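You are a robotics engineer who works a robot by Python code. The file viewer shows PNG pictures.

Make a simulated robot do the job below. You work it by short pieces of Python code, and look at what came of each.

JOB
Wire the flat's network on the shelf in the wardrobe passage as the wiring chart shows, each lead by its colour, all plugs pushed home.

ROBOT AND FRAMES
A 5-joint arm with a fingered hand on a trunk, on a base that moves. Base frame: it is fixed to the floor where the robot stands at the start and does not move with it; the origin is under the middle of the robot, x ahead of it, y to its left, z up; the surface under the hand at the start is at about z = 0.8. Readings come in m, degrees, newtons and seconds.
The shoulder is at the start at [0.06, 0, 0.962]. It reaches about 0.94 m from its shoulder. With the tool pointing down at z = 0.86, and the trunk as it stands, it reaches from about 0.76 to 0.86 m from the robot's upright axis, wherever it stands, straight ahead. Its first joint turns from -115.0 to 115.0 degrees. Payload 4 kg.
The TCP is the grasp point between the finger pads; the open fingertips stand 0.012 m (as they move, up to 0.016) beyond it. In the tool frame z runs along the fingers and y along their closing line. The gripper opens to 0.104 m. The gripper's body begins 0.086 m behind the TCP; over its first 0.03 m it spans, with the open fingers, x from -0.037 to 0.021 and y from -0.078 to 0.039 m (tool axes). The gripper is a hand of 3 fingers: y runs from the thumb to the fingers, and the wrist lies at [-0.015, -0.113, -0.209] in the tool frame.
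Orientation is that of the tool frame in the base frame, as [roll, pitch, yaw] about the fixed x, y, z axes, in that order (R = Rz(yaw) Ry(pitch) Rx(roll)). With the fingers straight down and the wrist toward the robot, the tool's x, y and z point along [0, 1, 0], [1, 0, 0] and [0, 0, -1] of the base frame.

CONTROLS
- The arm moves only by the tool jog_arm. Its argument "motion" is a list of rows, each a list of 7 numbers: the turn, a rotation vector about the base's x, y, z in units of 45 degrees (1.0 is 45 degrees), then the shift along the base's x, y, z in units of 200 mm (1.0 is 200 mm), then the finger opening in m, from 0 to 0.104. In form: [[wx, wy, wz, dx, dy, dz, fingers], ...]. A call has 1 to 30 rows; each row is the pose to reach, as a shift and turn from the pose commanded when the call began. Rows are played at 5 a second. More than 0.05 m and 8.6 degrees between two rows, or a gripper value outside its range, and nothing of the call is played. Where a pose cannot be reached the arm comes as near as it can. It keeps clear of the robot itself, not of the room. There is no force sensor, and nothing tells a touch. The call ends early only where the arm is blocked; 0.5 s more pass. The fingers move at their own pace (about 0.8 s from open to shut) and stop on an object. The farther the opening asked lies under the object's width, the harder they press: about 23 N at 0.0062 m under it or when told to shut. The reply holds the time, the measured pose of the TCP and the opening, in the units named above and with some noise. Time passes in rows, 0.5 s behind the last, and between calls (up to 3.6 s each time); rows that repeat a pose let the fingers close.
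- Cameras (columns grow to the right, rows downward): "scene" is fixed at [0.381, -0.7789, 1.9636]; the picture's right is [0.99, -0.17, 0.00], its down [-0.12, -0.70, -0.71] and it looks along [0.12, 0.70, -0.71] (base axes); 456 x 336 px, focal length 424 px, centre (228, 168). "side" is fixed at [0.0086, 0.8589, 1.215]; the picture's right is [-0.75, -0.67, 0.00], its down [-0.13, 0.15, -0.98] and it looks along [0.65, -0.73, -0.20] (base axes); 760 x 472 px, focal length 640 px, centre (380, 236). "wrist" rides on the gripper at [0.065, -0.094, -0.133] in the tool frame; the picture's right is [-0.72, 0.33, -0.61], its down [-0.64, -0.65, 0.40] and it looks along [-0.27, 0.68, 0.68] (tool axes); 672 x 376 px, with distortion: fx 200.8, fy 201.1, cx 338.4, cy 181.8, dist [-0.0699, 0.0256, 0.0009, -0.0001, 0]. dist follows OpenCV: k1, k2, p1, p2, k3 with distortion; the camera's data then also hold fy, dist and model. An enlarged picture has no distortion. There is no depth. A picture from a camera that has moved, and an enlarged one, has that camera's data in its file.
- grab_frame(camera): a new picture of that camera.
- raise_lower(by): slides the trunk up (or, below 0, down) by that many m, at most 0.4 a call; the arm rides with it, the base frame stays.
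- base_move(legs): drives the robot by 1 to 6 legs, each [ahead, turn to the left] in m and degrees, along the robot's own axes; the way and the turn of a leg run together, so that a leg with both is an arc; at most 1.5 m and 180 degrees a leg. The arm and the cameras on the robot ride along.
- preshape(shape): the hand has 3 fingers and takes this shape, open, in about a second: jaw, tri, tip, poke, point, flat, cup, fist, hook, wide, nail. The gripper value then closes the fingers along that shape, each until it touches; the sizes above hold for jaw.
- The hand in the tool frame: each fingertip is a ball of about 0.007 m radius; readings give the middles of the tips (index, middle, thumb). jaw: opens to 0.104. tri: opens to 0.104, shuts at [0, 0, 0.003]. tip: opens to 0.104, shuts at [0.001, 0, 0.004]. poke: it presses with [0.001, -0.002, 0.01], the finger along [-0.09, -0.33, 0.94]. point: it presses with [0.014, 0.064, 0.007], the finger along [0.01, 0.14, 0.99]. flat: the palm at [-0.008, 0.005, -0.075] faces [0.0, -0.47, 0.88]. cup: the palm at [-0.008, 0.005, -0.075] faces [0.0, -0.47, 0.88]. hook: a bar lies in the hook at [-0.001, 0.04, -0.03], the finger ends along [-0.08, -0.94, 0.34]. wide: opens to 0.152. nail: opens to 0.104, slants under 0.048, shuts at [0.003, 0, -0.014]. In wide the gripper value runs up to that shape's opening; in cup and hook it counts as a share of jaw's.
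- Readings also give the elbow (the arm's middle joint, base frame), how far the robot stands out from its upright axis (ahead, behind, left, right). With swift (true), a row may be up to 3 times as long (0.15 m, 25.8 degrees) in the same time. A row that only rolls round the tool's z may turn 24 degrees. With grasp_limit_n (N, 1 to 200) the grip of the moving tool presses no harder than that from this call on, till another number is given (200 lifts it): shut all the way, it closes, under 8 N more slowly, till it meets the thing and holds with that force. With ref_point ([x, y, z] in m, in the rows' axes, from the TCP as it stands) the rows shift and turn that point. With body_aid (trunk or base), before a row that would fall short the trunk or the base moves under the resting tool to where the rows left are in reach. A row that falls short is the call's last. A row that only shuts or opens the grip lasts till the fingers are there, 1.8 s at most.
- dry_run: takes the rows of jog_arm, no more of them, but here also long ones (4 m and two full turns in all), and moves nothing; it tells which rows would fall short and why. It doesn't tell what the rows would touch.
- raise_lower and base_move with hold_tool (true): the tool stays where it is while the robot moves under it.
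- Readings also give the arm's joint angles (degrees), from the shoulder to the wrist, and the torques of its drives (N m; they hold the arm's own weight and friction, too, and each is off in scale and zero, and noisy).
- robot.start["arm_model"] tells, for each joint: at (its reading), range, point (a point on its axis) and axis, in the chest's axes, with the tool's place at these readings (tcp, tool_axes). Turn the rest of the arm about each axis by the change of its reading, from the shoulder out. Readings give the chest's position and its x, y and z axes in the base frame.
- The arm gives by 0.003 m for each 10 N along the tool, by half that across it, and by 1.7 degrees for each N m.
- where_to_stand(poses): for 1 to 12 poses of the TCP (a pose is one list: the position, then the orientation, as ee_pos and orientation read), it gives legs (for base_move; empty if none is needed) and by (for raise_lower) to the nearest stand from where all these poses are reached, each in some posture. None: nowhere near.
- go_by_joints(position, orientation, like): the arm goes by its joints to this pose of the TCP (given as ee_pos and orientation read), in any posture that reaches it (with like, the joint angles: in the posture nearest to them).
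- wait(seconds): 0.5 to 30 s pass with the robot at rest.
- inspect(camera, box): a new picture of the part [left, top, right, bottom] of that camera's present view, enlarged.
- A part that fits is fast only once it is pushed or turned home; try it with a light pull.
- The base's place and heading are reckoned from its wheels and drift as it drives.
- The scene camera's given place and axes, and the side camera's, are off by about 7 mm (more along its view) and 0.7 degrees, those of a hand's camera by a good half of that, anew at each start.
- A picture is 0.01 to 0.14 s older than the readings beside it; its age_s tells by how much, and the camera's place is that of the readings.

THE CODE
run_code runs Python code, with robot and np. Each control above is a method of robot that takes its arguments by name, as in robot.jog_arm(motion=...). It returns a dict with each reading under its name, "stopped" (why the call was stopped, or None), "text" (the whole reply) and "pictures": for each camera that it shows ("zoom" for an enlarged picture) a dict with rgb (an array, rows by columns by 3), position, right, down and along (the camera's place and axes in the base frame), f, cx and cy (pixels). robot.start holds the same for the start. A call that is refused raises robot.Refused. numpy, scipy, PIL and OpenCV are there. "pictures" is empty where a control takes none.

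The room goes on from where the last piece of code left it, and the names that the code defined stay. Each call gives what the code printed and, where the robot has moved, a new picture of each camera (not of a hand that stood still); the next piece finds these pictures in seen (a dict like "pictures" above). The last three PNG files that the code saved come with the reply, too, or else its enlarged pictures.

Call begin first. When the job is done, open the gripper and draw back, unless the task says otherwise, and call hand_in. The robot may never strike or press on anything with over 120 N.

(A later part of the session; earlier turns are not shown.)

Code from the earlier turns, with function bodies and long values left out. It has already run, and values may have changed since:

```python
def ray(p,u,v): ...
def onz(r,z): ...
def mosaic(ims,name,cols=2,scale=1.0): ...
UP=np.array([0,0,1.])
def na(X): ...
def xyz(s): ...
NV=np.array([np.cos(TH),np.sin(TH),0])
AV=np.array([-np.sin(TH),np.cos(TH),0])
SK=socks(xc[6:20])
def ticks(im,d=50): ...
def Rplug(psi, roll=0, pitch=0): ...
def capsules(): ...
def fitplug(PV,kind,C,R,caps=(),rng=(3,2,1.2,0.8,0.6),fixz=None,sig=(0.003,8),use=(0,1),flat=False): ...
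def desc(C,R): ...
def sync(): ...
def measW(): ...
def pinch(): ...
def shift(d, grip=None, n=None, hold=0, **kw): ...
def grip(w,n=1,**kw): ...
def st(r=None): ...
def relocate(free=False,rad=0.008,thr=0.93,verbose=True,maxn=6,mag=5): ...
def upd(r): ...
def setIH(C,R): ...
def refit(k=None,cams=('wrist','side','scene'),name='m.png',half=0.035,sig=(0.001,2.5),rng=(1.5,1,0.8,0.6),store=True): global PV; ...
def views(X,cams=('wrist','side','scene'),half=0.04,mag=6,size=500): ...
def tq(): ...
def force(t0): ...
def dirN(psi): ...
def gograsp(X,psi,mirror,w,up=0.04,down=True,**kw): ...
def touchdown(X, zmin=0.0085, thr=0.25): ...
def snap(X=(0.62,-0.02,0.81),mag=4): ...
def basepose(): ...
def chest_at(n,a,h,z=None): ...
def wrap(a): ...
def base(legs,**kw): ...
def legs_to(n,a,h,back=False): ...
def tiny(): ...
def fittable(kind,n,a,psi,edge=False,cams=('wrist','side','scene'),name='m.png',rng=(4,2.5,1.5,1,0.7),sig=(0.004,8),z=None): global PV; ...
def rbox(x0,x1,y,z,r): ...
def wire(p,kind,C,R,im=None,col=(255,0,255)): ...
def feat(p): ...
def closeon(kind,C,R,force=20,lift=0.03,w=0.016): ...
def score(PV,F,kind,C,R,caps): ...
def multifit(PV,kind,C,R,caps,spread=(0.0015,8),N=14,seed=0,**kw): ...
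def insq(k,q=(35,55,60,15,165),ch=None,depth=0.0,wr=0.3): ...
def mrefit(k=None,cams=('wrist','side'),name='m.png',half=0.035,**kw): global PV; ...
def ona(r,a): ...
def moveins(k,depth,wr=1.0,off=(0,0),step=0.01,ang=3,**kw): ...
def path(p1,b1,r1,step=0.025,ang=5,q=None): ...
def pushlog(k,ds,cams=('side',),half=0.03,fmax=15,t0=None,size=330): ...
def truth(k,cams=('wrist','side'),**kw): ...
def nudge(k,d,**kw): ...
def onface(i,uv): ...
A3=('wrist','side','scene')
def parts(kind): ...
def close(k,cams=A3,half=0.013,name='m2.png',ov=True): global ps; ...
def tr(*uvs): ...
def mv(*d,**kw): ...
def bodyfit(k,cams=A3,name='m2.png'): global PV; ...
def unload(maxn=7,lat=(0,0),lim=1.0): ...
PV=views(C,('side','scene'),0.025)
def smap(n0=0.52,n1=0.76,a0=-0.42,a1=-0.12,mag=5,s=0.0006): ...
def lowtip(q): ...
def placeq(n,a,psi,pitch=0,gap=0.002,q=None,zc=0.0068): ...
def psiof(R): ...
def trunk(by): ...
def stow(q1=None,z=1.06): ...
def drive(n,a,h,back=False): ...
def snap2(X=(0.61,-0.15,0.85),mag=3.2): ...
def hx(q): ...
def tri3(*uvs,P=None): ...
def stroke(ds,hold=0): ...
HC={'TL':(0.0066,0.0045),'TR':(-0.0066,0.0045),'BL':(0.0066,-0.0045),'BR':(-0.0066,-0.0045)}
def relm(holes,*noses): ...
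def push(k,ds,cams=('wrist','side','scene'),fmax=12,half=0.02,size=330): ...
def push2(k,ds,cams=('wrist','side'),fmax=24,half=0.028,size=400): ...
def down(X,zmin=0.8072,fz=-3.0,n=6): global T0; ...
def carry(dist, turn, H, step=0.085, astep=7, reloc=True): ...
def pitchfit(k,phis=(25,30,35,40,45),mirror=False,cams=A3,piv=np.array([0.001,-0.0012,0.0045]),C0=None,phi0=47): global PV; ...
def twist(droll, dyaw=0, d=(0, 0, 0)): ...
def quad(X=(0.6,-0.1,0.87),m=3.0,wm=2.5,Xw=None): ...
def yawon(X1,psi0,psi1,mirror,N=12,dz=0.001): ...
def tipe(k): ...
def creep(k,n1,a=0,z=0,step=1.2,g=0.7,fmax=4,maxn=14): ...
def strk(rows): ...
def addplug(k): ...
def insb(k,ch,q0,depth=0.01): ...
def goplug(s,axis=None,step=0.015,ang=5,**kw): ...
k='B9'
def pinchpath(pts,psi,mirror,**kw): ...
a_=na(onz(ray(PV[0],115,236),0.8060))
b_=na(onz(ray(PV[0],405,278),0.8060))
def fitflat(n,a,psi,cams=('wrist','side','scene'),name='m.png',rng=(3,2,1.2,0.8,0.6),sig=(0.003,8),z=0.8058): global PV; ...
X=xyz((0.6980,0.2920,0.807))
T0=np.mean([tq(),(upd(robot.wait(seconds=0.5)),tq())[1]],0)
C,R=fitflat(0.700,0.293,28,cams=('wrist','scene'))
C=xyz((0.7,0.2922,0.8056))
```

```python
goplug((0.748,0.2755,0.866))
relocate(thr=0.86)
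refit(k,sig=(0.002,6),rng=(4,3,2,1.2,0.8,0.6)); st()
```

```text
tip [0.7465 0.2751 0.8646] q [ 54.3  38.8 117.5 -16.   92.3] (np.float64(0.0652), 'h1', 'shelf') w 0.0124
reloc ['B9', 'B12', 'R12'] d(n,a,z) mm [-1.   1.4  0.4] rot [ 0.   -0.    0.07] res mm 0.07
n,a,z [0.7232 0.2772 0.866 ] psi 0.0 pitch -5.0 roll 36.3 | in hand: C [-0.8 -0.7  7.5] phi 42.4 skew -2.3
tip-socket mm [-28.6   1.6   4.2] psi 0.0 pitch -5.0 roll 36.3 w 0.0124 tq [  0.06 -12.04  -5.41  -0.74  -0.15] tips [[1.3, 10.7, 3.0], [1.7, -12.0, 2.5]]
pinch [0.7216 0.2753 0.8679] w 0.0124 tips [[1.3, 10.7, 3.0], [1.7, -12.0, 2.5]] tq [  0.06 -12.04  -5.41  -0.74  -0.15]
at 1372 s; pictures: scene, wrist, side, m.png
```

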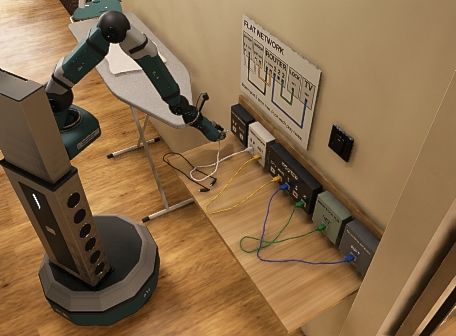

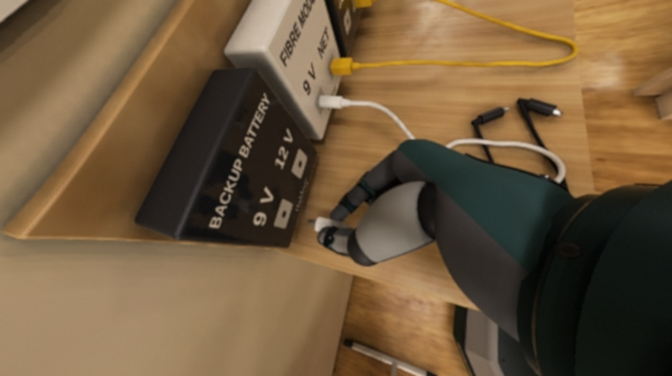

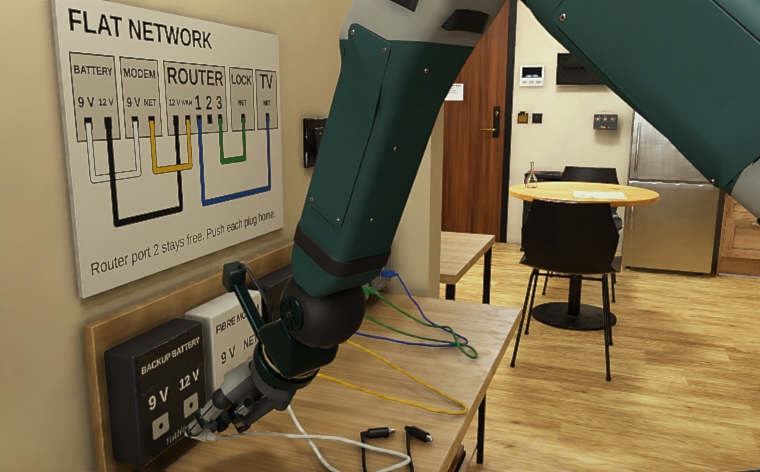

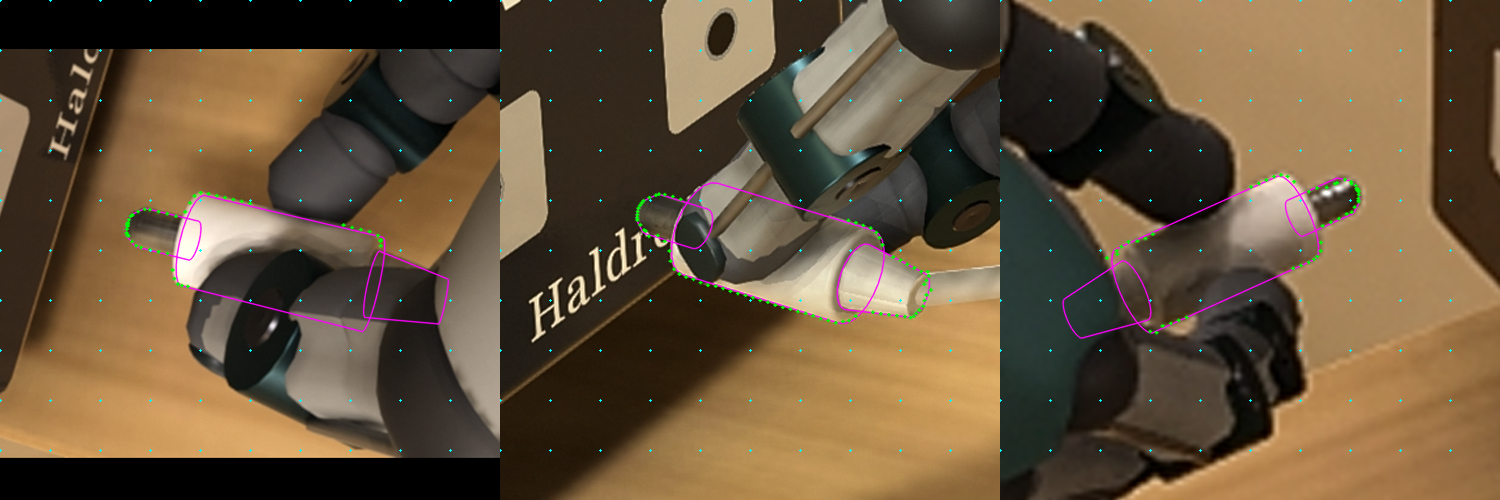

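```python
goplug((0.755,0.2755,0.8638)); goplug((0.765,0.2755,0.8638)); T0=tq()
goplug((0.7715,0.2755,0.8638))
close(k)
```

```text
tip [0.755  0.2768 0.8633] q [ 54.1  39.3 112.4  -6.1  92.5] (np.float64(0.0596), 'h1', 'dev') w 0.0124
tip [0.7665 0.2759 0.8643] q [ 53.9  40.2 110.3  -4.9  92.6] (np.float64(0.0497), 'h1', 'dev') w 0.0124
tip [0.7709 0.2744 0.8645] q [ 53.7  40.8 108.9  -3.6  93.2] (np.float64(0.0446), 'h1', 'dev') w 0.0124
tip-socket mm [-4.1 -2.   0.5] psi -0.1 pitch 0.1 roll 39.2 w 0.0124 tq [ -0.25 -12.83  -6.07  -0.69  -0.09] tips [[1.3, 10.7, 3.0], [1.7, -12.0, 2.5]]
   F [-1.1 -0.   1. ]
at 1375 s; pictures: scene, wrist, side, m2.png
```

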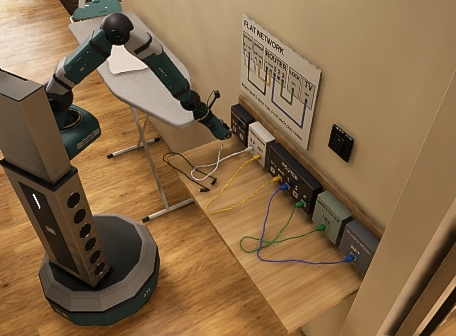

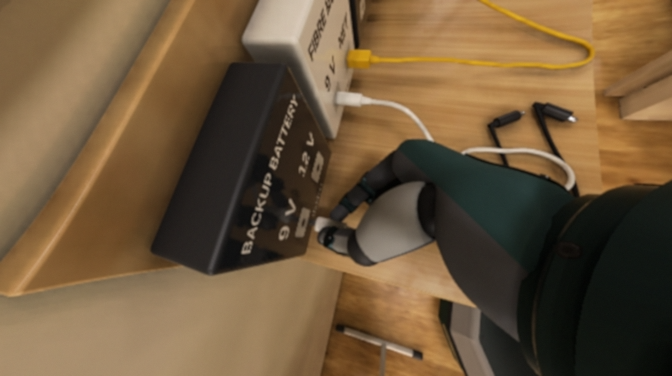

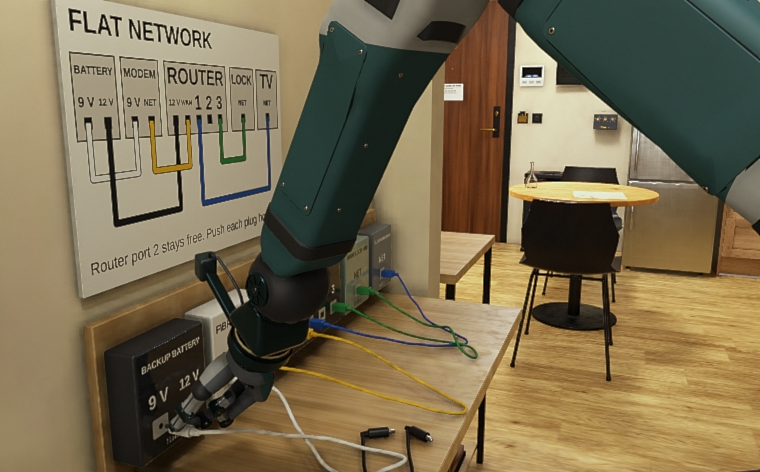

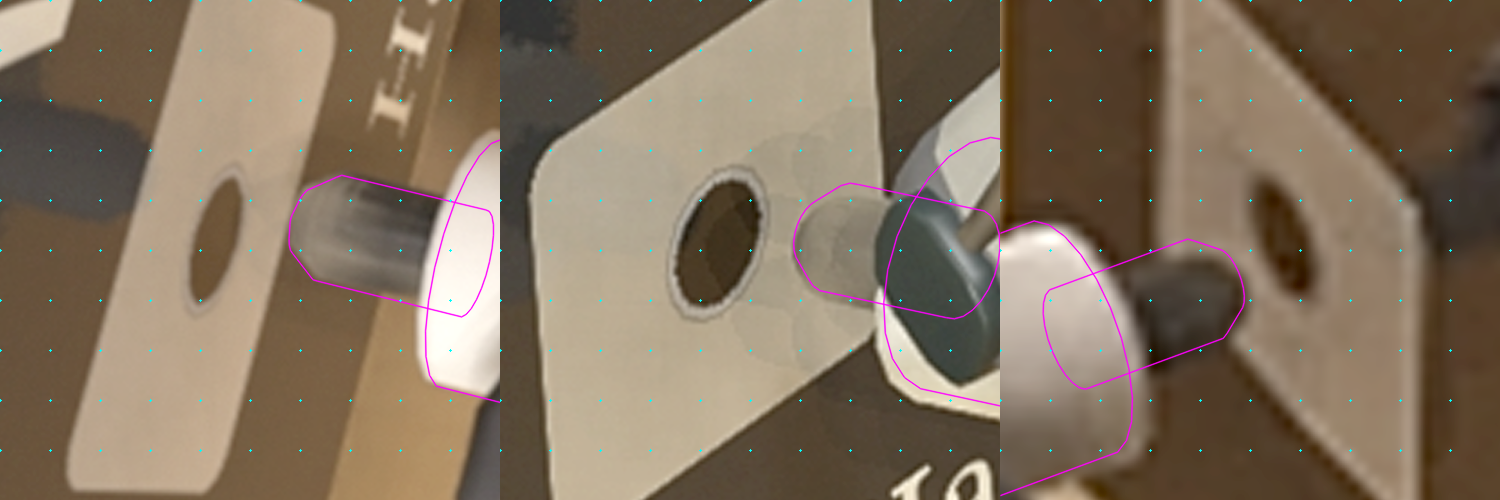

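```python
refit(k)
e=tipe(k); print(e)
strk([(0.5,-e[1]*0.5,-e[2]*0.5),(1.5,-e[1],-e[2])]); print(tipe(k))
e=tipe(k); strk([(0.7,-e[1]*0.6,-e[2]*0.6)]); 
close(k)
```

```text
n,a,z [0.7482 0.2732 0.8633] psi 0.5 pitch 0.0 roll 37.7 | in hand: C [-0.8  0.2  8.4] phi 42.7 skew -2.9
tip-socket mm [-3.5 -2.1 -0.5] psi 0.5 pitch 0.0 roll 37.7 w 0.0124 tq [ -0.25 -12.83  -6.07  -0.69  -0.09] tips [[1.3, 10.7, 3.0], [1.7, -12.0, 2.5]]
[-3.5388 -2.1325 -0.5471]
[-2.4194  0.2062 -1.798 ]
no socket seen
tip-socket mm [-1.2 -0.6  0.4] psi 0.6 pitch 0.1 roll 37.9 w 0.0124 tq [ -0.49 -12.71  -6.1   -0.68  -0.08] tips [[1.3, 10.7, 3.0], [1.7, -12.0, 2.5]]
   F [-0.7  0.2  0.6]
at 1376 s; pictures: scene, wrist, side, m.png, m2.png
```

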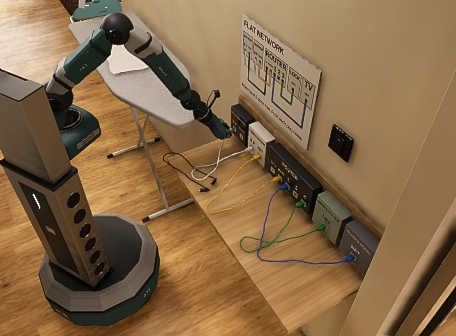

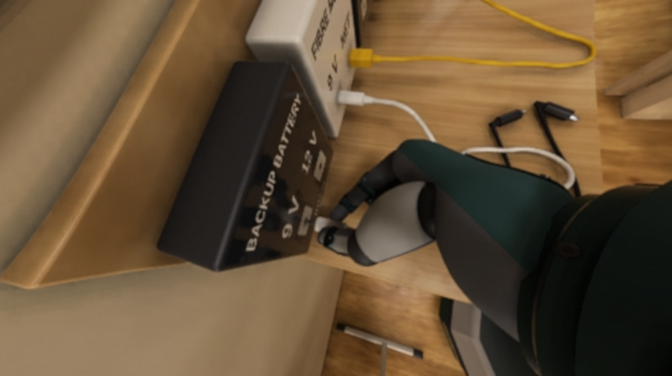

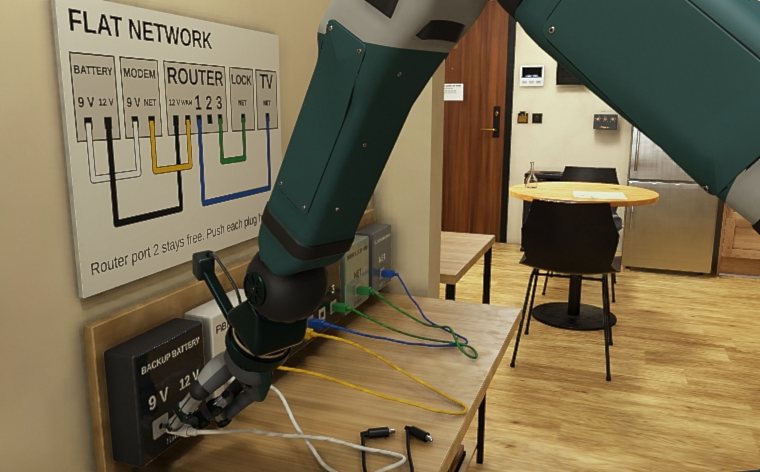

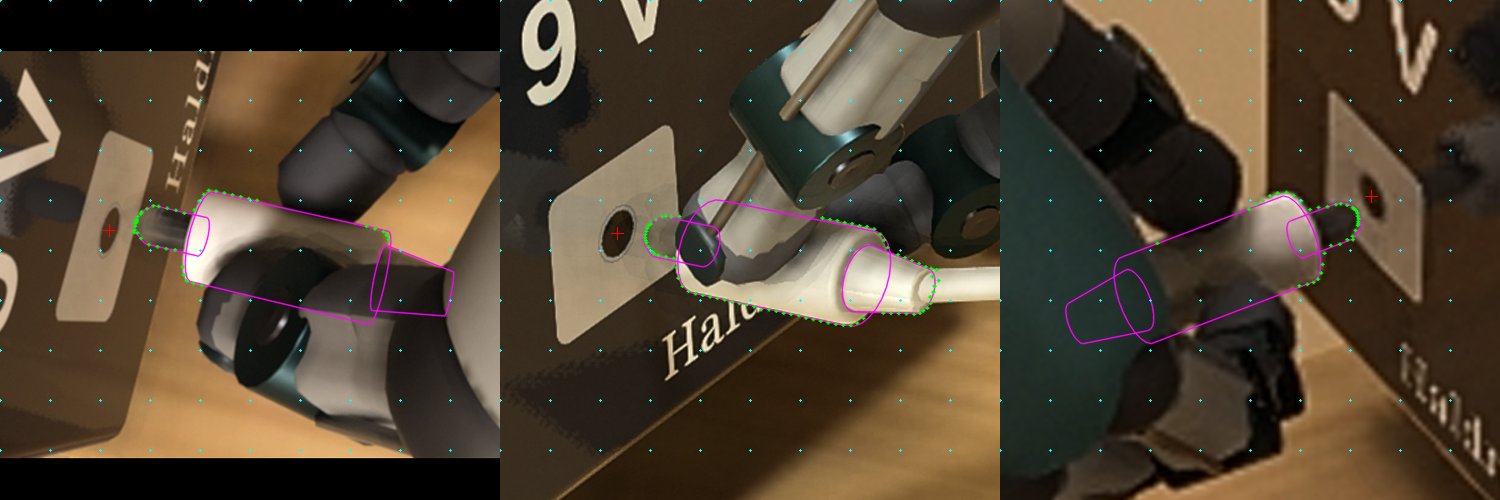

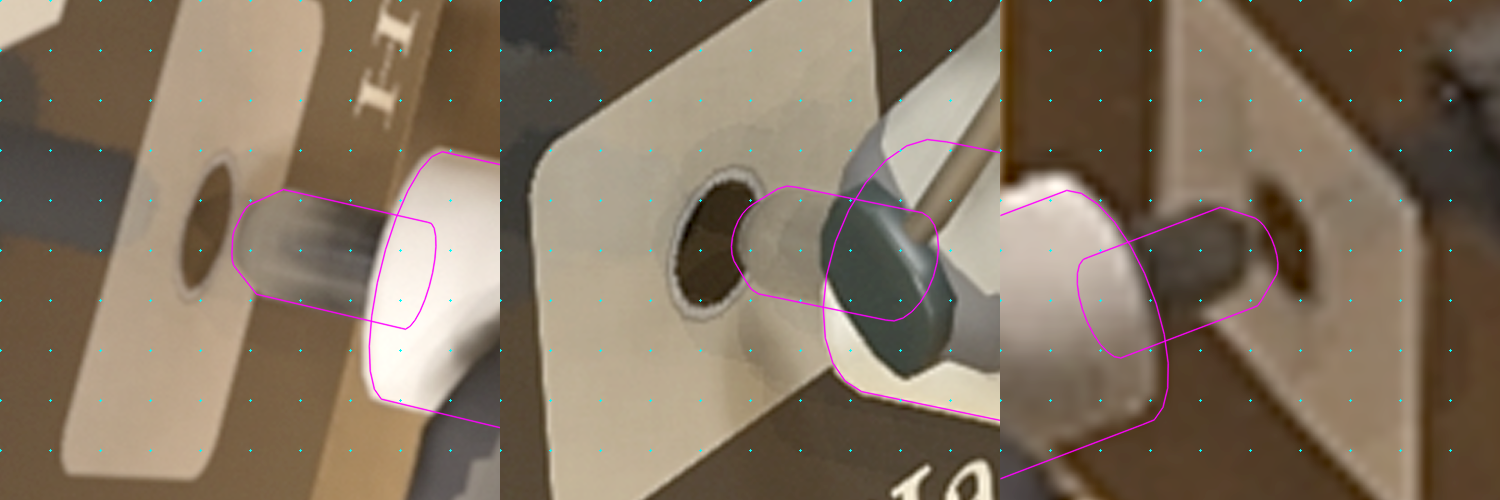

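```python
HC['C']=(0,0)
e=relm([{'C':(207,226)},{'C':(220,243)},{'C':(283,237)}],[(235,243),(240,245),(248,246)])
```

```text
offs [[-8.0, -15.0]]
offs [[1.0, -0.0]]
offs [[-0.0, -1.0]]
[-1.79  0.4   0.19] [0.1  0.26 0.27]
mean [-1.79  0.4   0.19]
at 1376 s; pictures: none, as the robot has not moved
```

```python
T0=tq()
strk([(1,-0.2,-0.1),(2,-0.4,-0.2),(3,-0.4,-0.2),(4,-0.4,-0.2),(5,-0.4,-0.2),(6,-0.4,-0.2)])
print(st(),force(T0))
ps=views(SK[k]-NV*0.008,A3,0.022); mosaic([ticks(np.asarray(p['rgb']).copy()) for p in ps],'m.png',3)
```

```text
pinch [0.7528 0.2733 0.8672] w 0.0122 tips [[1.3, 10.7, 3.0], [2.4, -11.4, 2.1]] tq [ -0.88 -12.85  -7.56  -1.15   0.02] 
None [ 3.7828 -0.7562 -1.3246]
at 1378 s; pictures: scene, wrist, side, m.png
```

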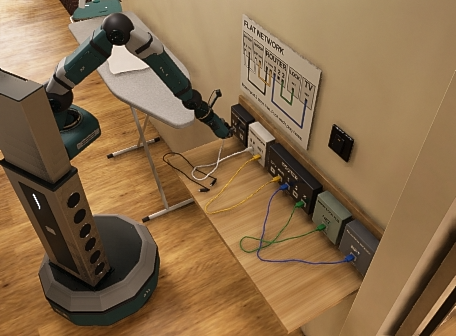

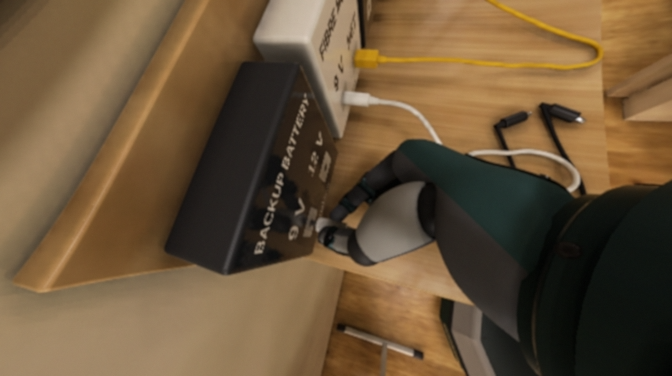

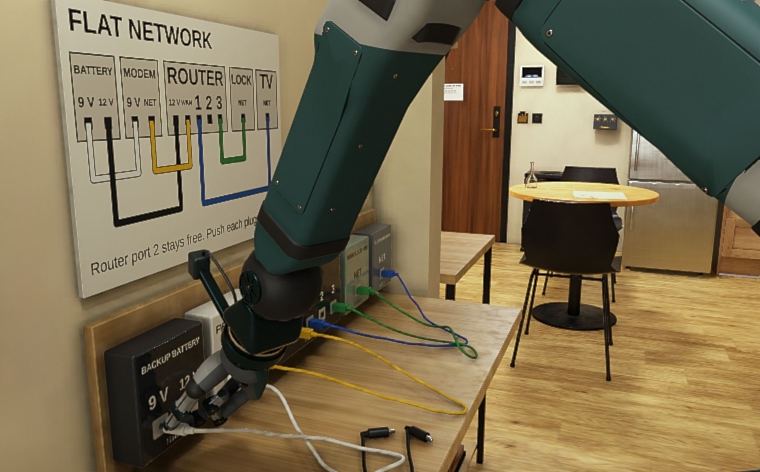

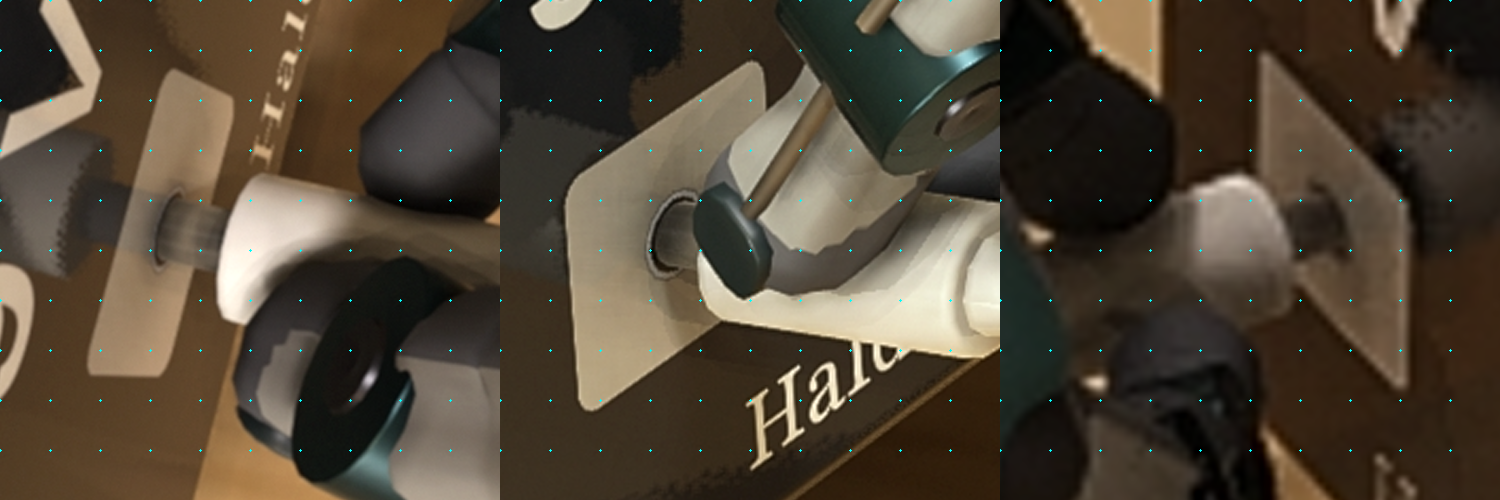

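```python
push(k,[(1.5,0.1,-0.1),(1.5,0.1,-0.1)],fmax=9); st()
```

```text
[4.7 0.1 1.5] F [ 5.  -1.1 -1.9] w 0.0114
[ 5.9 -0.4  0.9] F [ 7.6 -0.8 -2.9] w 0.0111
pinch [0.7556 0.2732 0.8678] w 0.0111 tips [[0.7, 9.4, 2.2], [2.4, -11.4, 2.1]] tq [ -1.53 -12.65  -9.02  -1.57   0.02]
at 1379 s; pictures: scene, wrist, side, m.png
```

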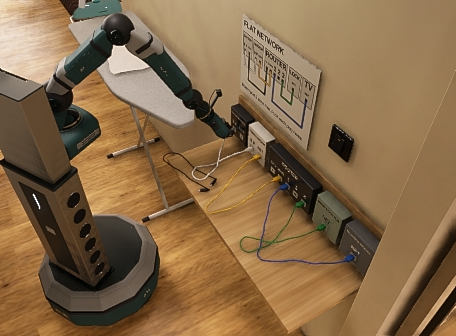

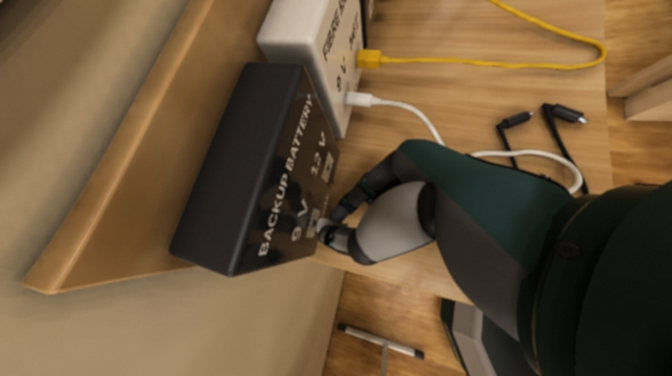

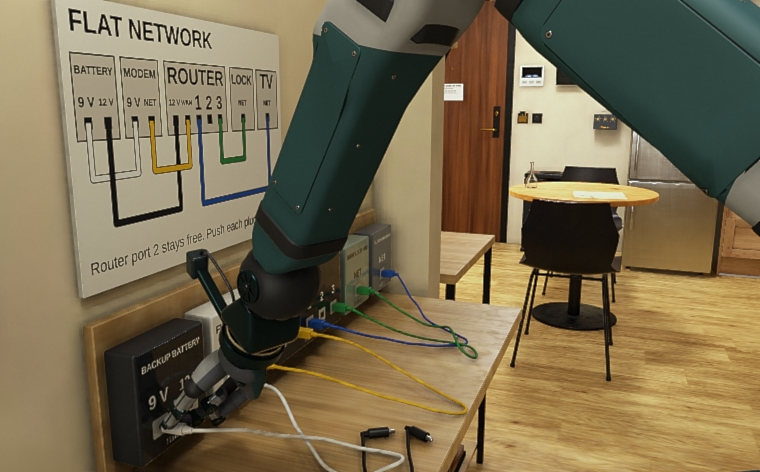

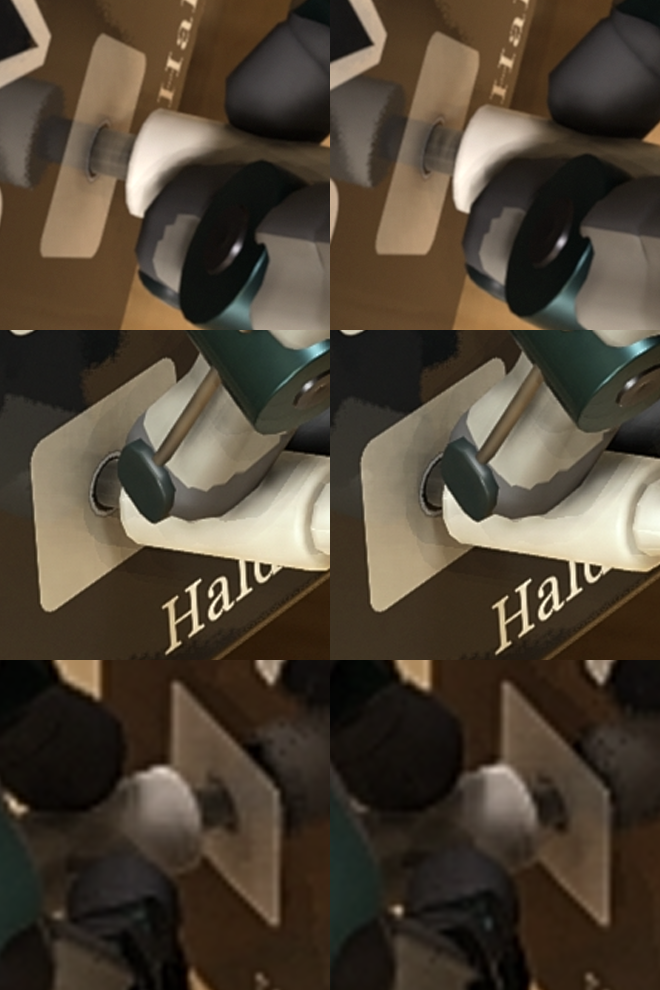

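```python
unload(); st()
grip(0,grasp_limit_n=5); grip(0.016,3); grip(0.021,2); st()
ps=views(SK[k]-NV*0.018,A3,0.03); mosaic([ticks(np.asarray(p['rgb']).copy()) for p in ps],'m.png',3)
```

```text
unloaded [-0.3 -1.1 -1.4]
pinch [0.7545 0.2741 0.8655] w 0.0084 tips [[1.0, 10.4, 4.3], [2.8, -11.4, 3.5]] tq [  0.11 -11.95  -5.5   -0.49  -0.04] 
pinch [0.7541 0.274  0.8654] w 0.0201 tips [[-0.5, 16.4, 3.8], [0.3, -17.7, 2.6]] tq [ -0.34 -12.78  -6.21  -0.74  -0.01]
at 1384 s; pictures: scene, wrist, side, m.png
```

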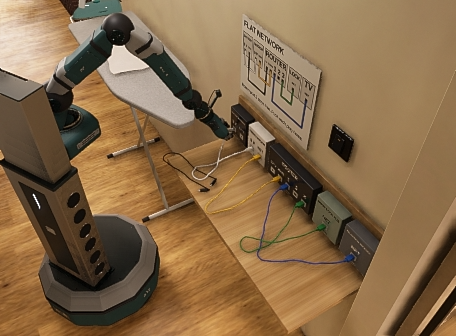

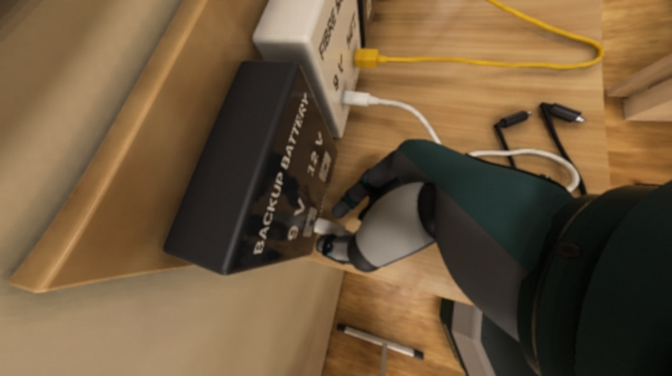

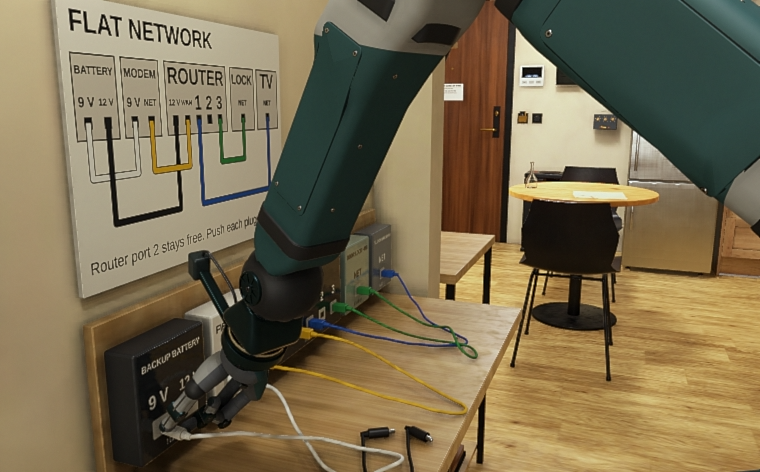

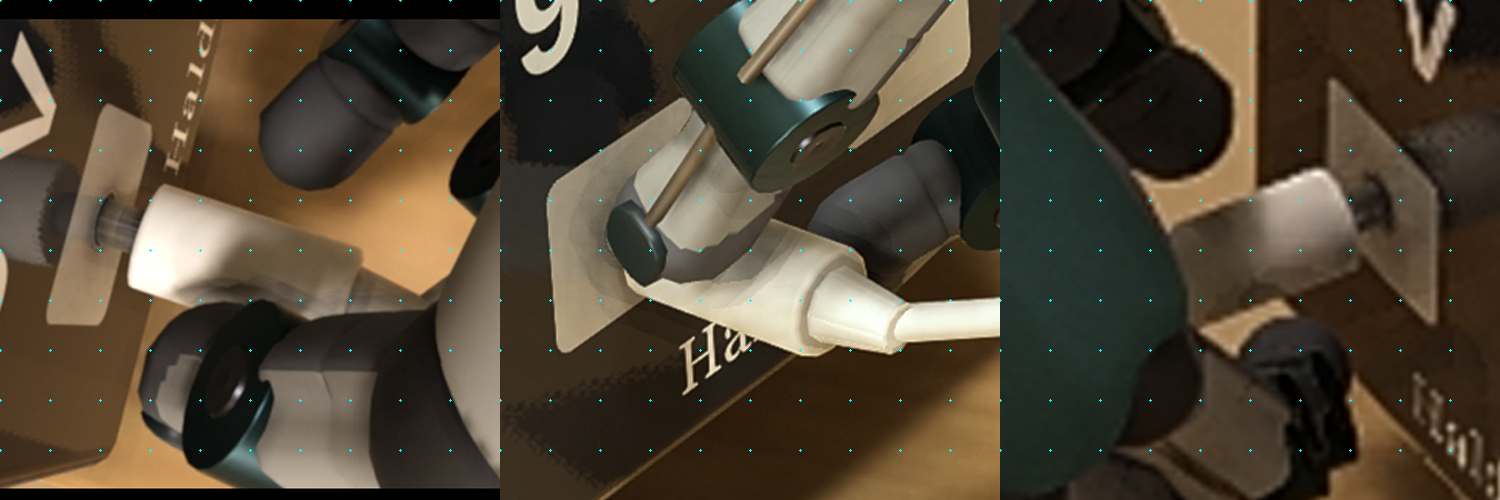

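```python
C=SK[k]+NV*(0.0045-0.023)-UP*0.002; R=Rplug(0,0); PV=views(C+NV*0.003,A3,0.035)
C,R,ims=fitplug(PV,'bar',C,R,capsules(),rng=(3,2,1.2,0.8,0.6),sig=(0.002,8),use=(0,1,2)); mosaic(ims,'m.png',3); setIH(C,R); print(tipe(k))
P_,R_=measW(); print([na(P_+R_@np.array(v)/1000) for v in ([0,0,3],)], np.round([na(R_[:,i]) for i in range(3)],2))
```

```text
n,a,z [0.7566 0.2772 0.8618] psi -2.4 pitch -6.1 roll 5.8 | in hand: C [-1.3 -0.9  9.7] phi 35.7 skew -3.3
[4.7699 0.7245 0.4442]
[array([0.7531, 0.2735, 0.8664])] [[ 0.74 -0.38  0.56]
 [-0.04 -0.85 -0.53]
 [ 0.67  0.37 -0.64]]
at 1384 s; pictures: m.png
```

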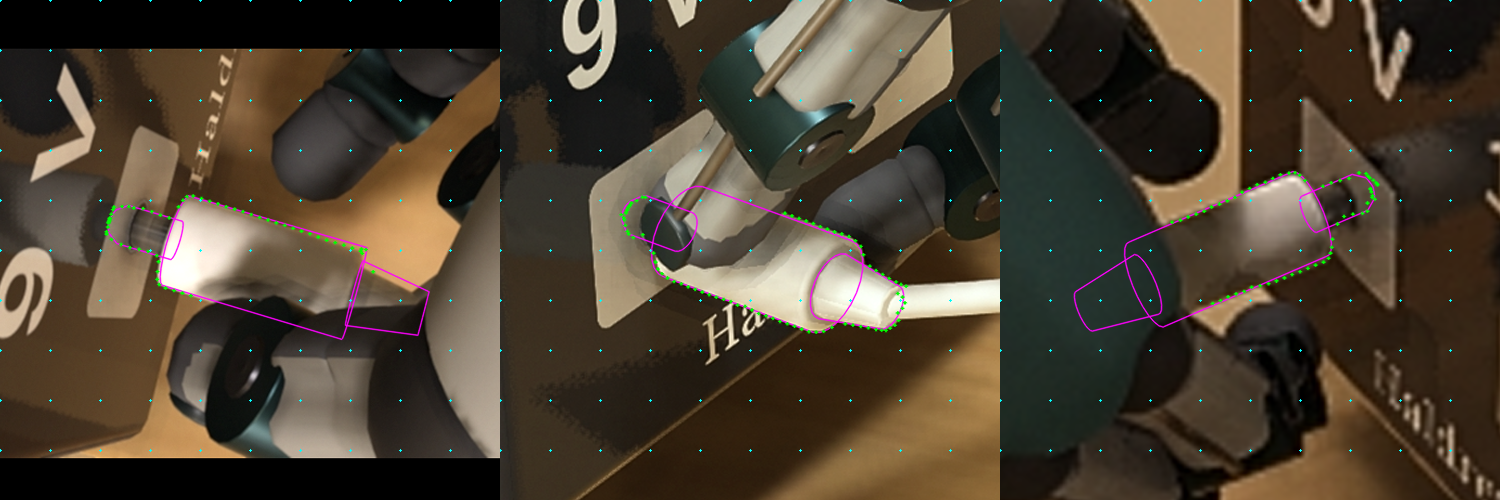

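```python
def tp(v): P_,R_=measW(); return P_+R_@np.array(v,float)/1000
tgt=C-R[:,0]*0.003
shift(tgt-tp([0.5,0,2.5]),n=4,mincl=-0.006); print(na(tgt-tp([0.5,0,2.5]))*1000)
e=tgt-tp([0.5,0,2.5])
if np.linalg.norm(e)>0.001: shift(e*0.8,n=1,mincl=-0.006)
print(na(tgt-tp([0.5,0,2.5]))*1000)
setIH(C,R); T0=tq()
grip(0.016,2); grip(0,grasp_limit_n=6); st(); grip(0,grasp_limit_n=18); st(); print(force(T0))
refit(k)
```

```text
[ 0.5685 -0.0304 -0.5736]
[ 0.5685 -0.0304 -0.5736]
n,a,z [0.7566 0.2772 0.8618] psi -2.4 pitch -6.1 roll 5.8 | in hand: C [3.1 0.2 5. ] phi 35.5 skew -2.9
pinch [0.7538 0.2782 0.8605] w 0.0137 tips [[1.6, 11.8, 2.6], [0.1, -12.5, 2.3]] tq [ -0.45 -12.46  -6.25  -0.79  -0.05] 
pinch [0.7538 0.2783 0.8605] w 0.012 tips [[0.5, 11.6, 2.8], [0.0, -10.8, 1.7]] tq [ -0.34 -12.57  -6.11  -0.76  -0.1 ] 
[ 0.4614  1.043  -0.0659]
n,a,z [0.7567 0.2773 0.8624] psi -3.5 pitch -5.8 roll 4.8 | in hand: C [ 3.5 -0.2  4.8] phi 35.1 skew -1.9
tip-socket mm [4.8 0.4 0.9] psi -3.5 pitch -5.8 roll 4.8 w 0.012 tq [ -0.34 -12.57  -6.11  -0.76  -0.1 ] tips [[0.5, 11.6, 2.8], [0.0, -10.8, 1.7]]
at 1388 s; pictures: scene, wrist, side, m.png
```

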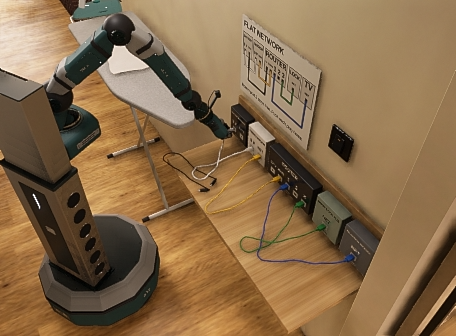

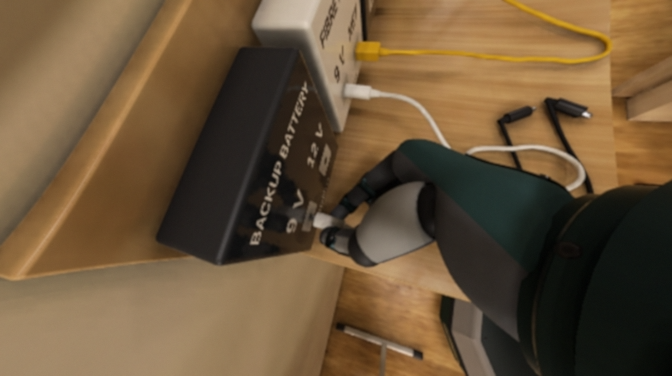

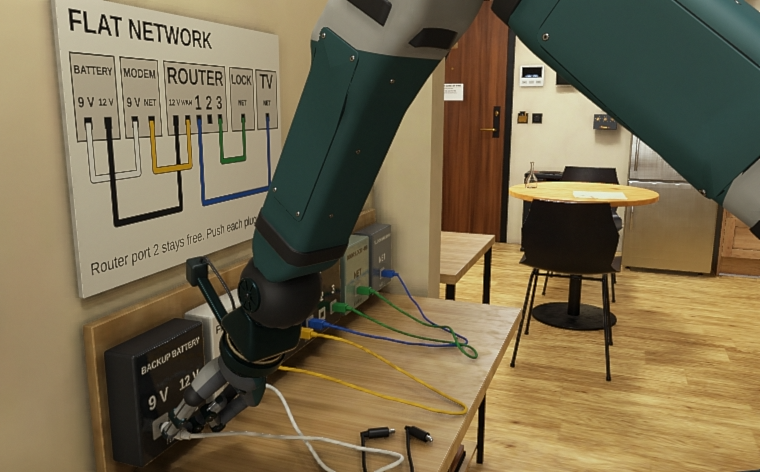

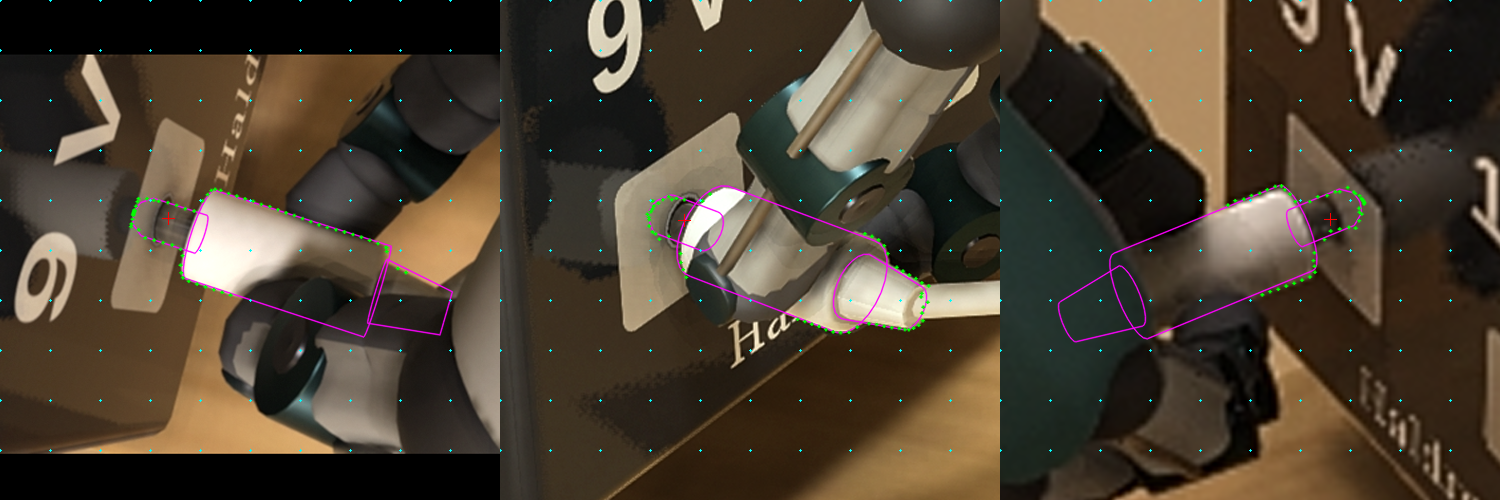

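```python
goplug((0.7797,0.2755,0.8640)); print(force(T0)); T0=tq()
grip(0,grasp_limit_n=26); st()
push(k,[(2,0,0),(2,0,0),(2,0,0),(1.5,0,0)],fmax=13); st()
```

```text
tip [0.7778 0.2759 0.8649] q [ 53.2  42.  103.4   6.4  88.9] (np.float64(0.0347), 'h1', 'dev') w 0.0121
[4.488  3.7387 1.3545]
pinch [0.7518 0.2747 0.8629] w 0.0106 tips [[2.7, 11.0, 3.2], [0.0, -10.8, 1.7]] tq [ -1.39 -13.41  -7.1   -1.11  -0.07] 
[ 4.7 -0.1  2.2] F [ 2.1 -0.9 -0.2] w 0.0104
[ 5.8 -0.8  1.8] F [ 5.8  0.3 -1.6] w 0.0104
[ 6.5 -0.5  0.9] F [ 7.9  1.8 -0.8] w 0.0101
[ 7.8 -1.5  1.4] F [ 8.3  0.2 -0.8] w 0.0101
pinch [0.7565 0.2747 0.8636] w 0.0101 tips [[1.0, 10.6, 2.6], [-2.7, -9.7, 2.4]] tq [ -4.4  -14.77 -12.49  -2.84   0.07]
at 1391 s; pictures: scene, wrist, side, m.png
```

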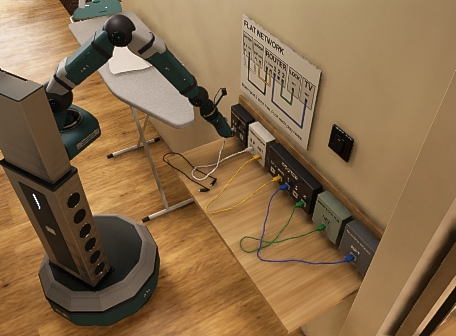

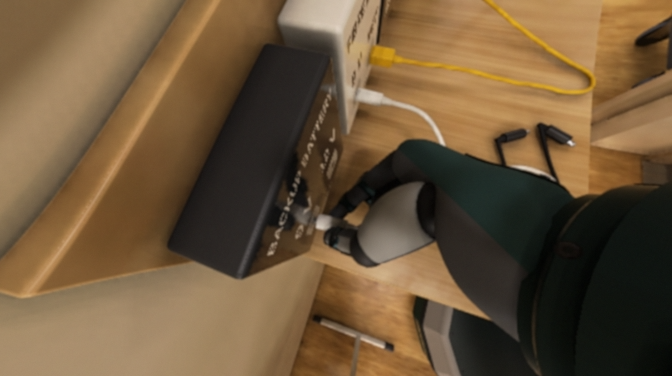

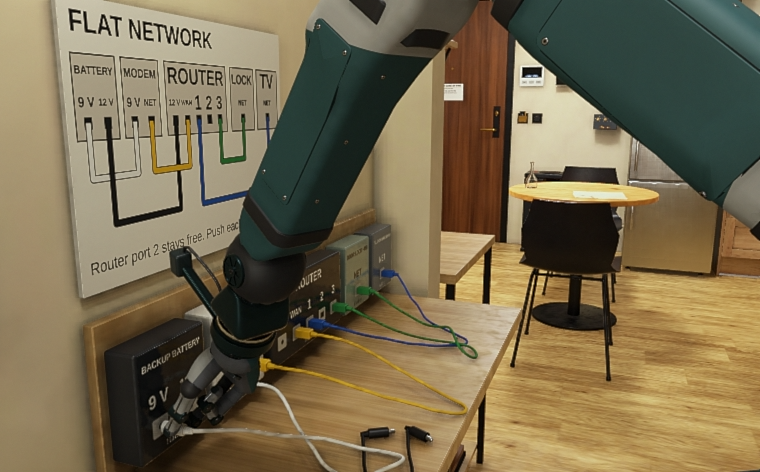

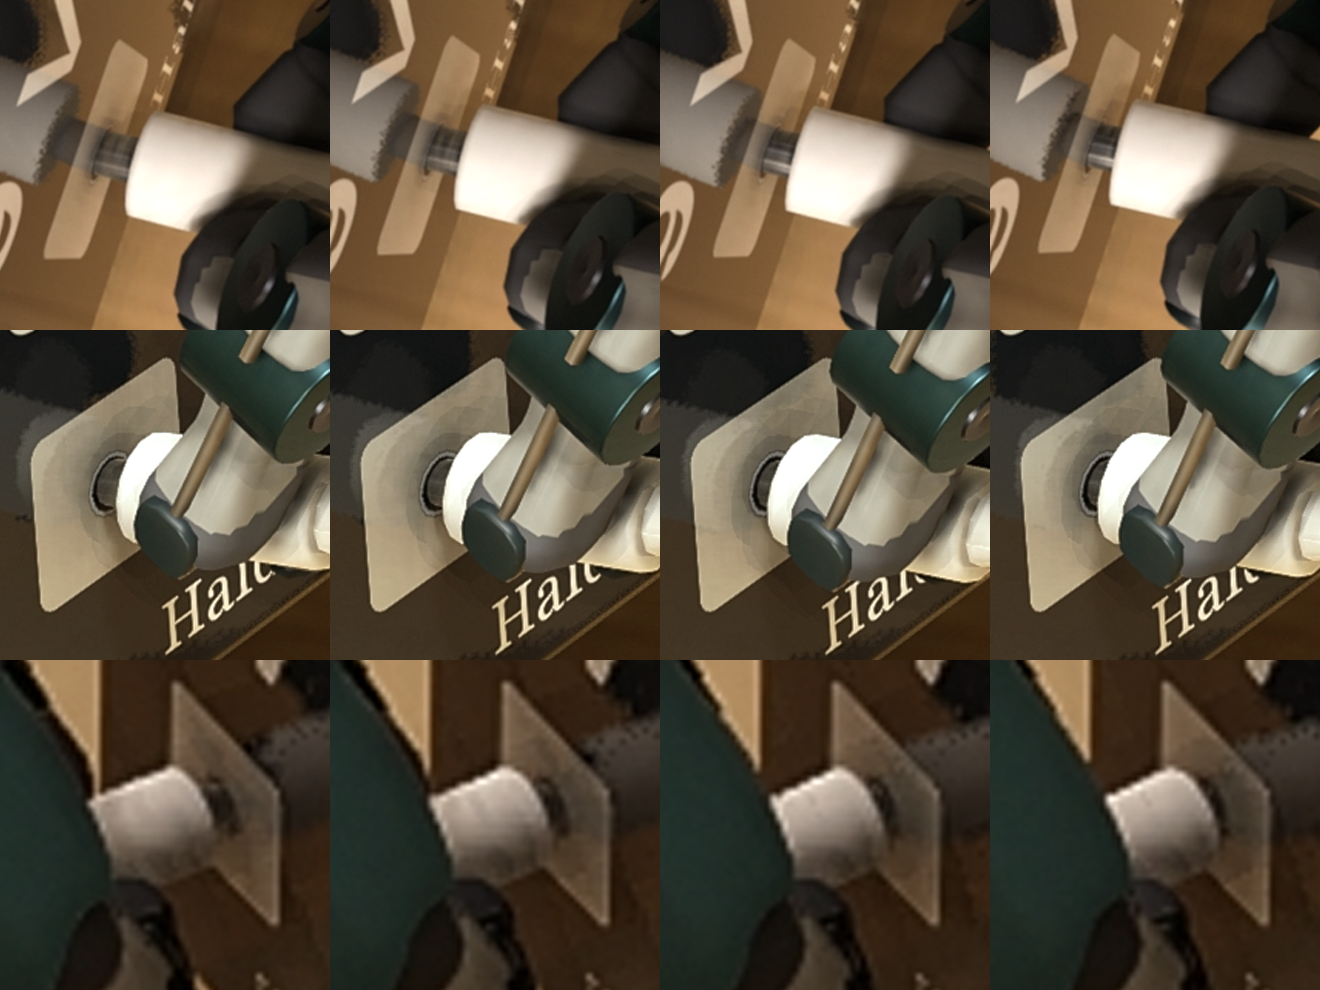

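```python
T0=np.array([-0.34,-12.57,-6.11,-0.76,-0.1]); print(force(T0))
push(k,[(1.5,-0.8,0),(1.5,-0.3,0),(1.5,0,0),(1.5,0,0)],fmax=20); st()
```

```text
[12.5824  2.7964  0.2454]
[ 8.1 -1.7  1. ] F [12.3  1.2  0.4] w 0.01
[ 8.1 -2.3  1.2] F [15.7  2.6  0.1] w 0.0101
[ 9.7 -2.6  1.6] F [16.1  1.7 -0.1] w 0.01
[10.4 -2.2  2.3] F [19.9  1.6 -1.1] w 0.01
pinch [0.7591 0.274  0.8647] w 0.01 tips [[1.0, 10.6, 2.6], [-6.8, -9.2, 1.0]] tq [ -5.23 -15.6  -15.65  -4.09   0.29]
at 1393 s; pictures: scene, wrist, side, m.png
```

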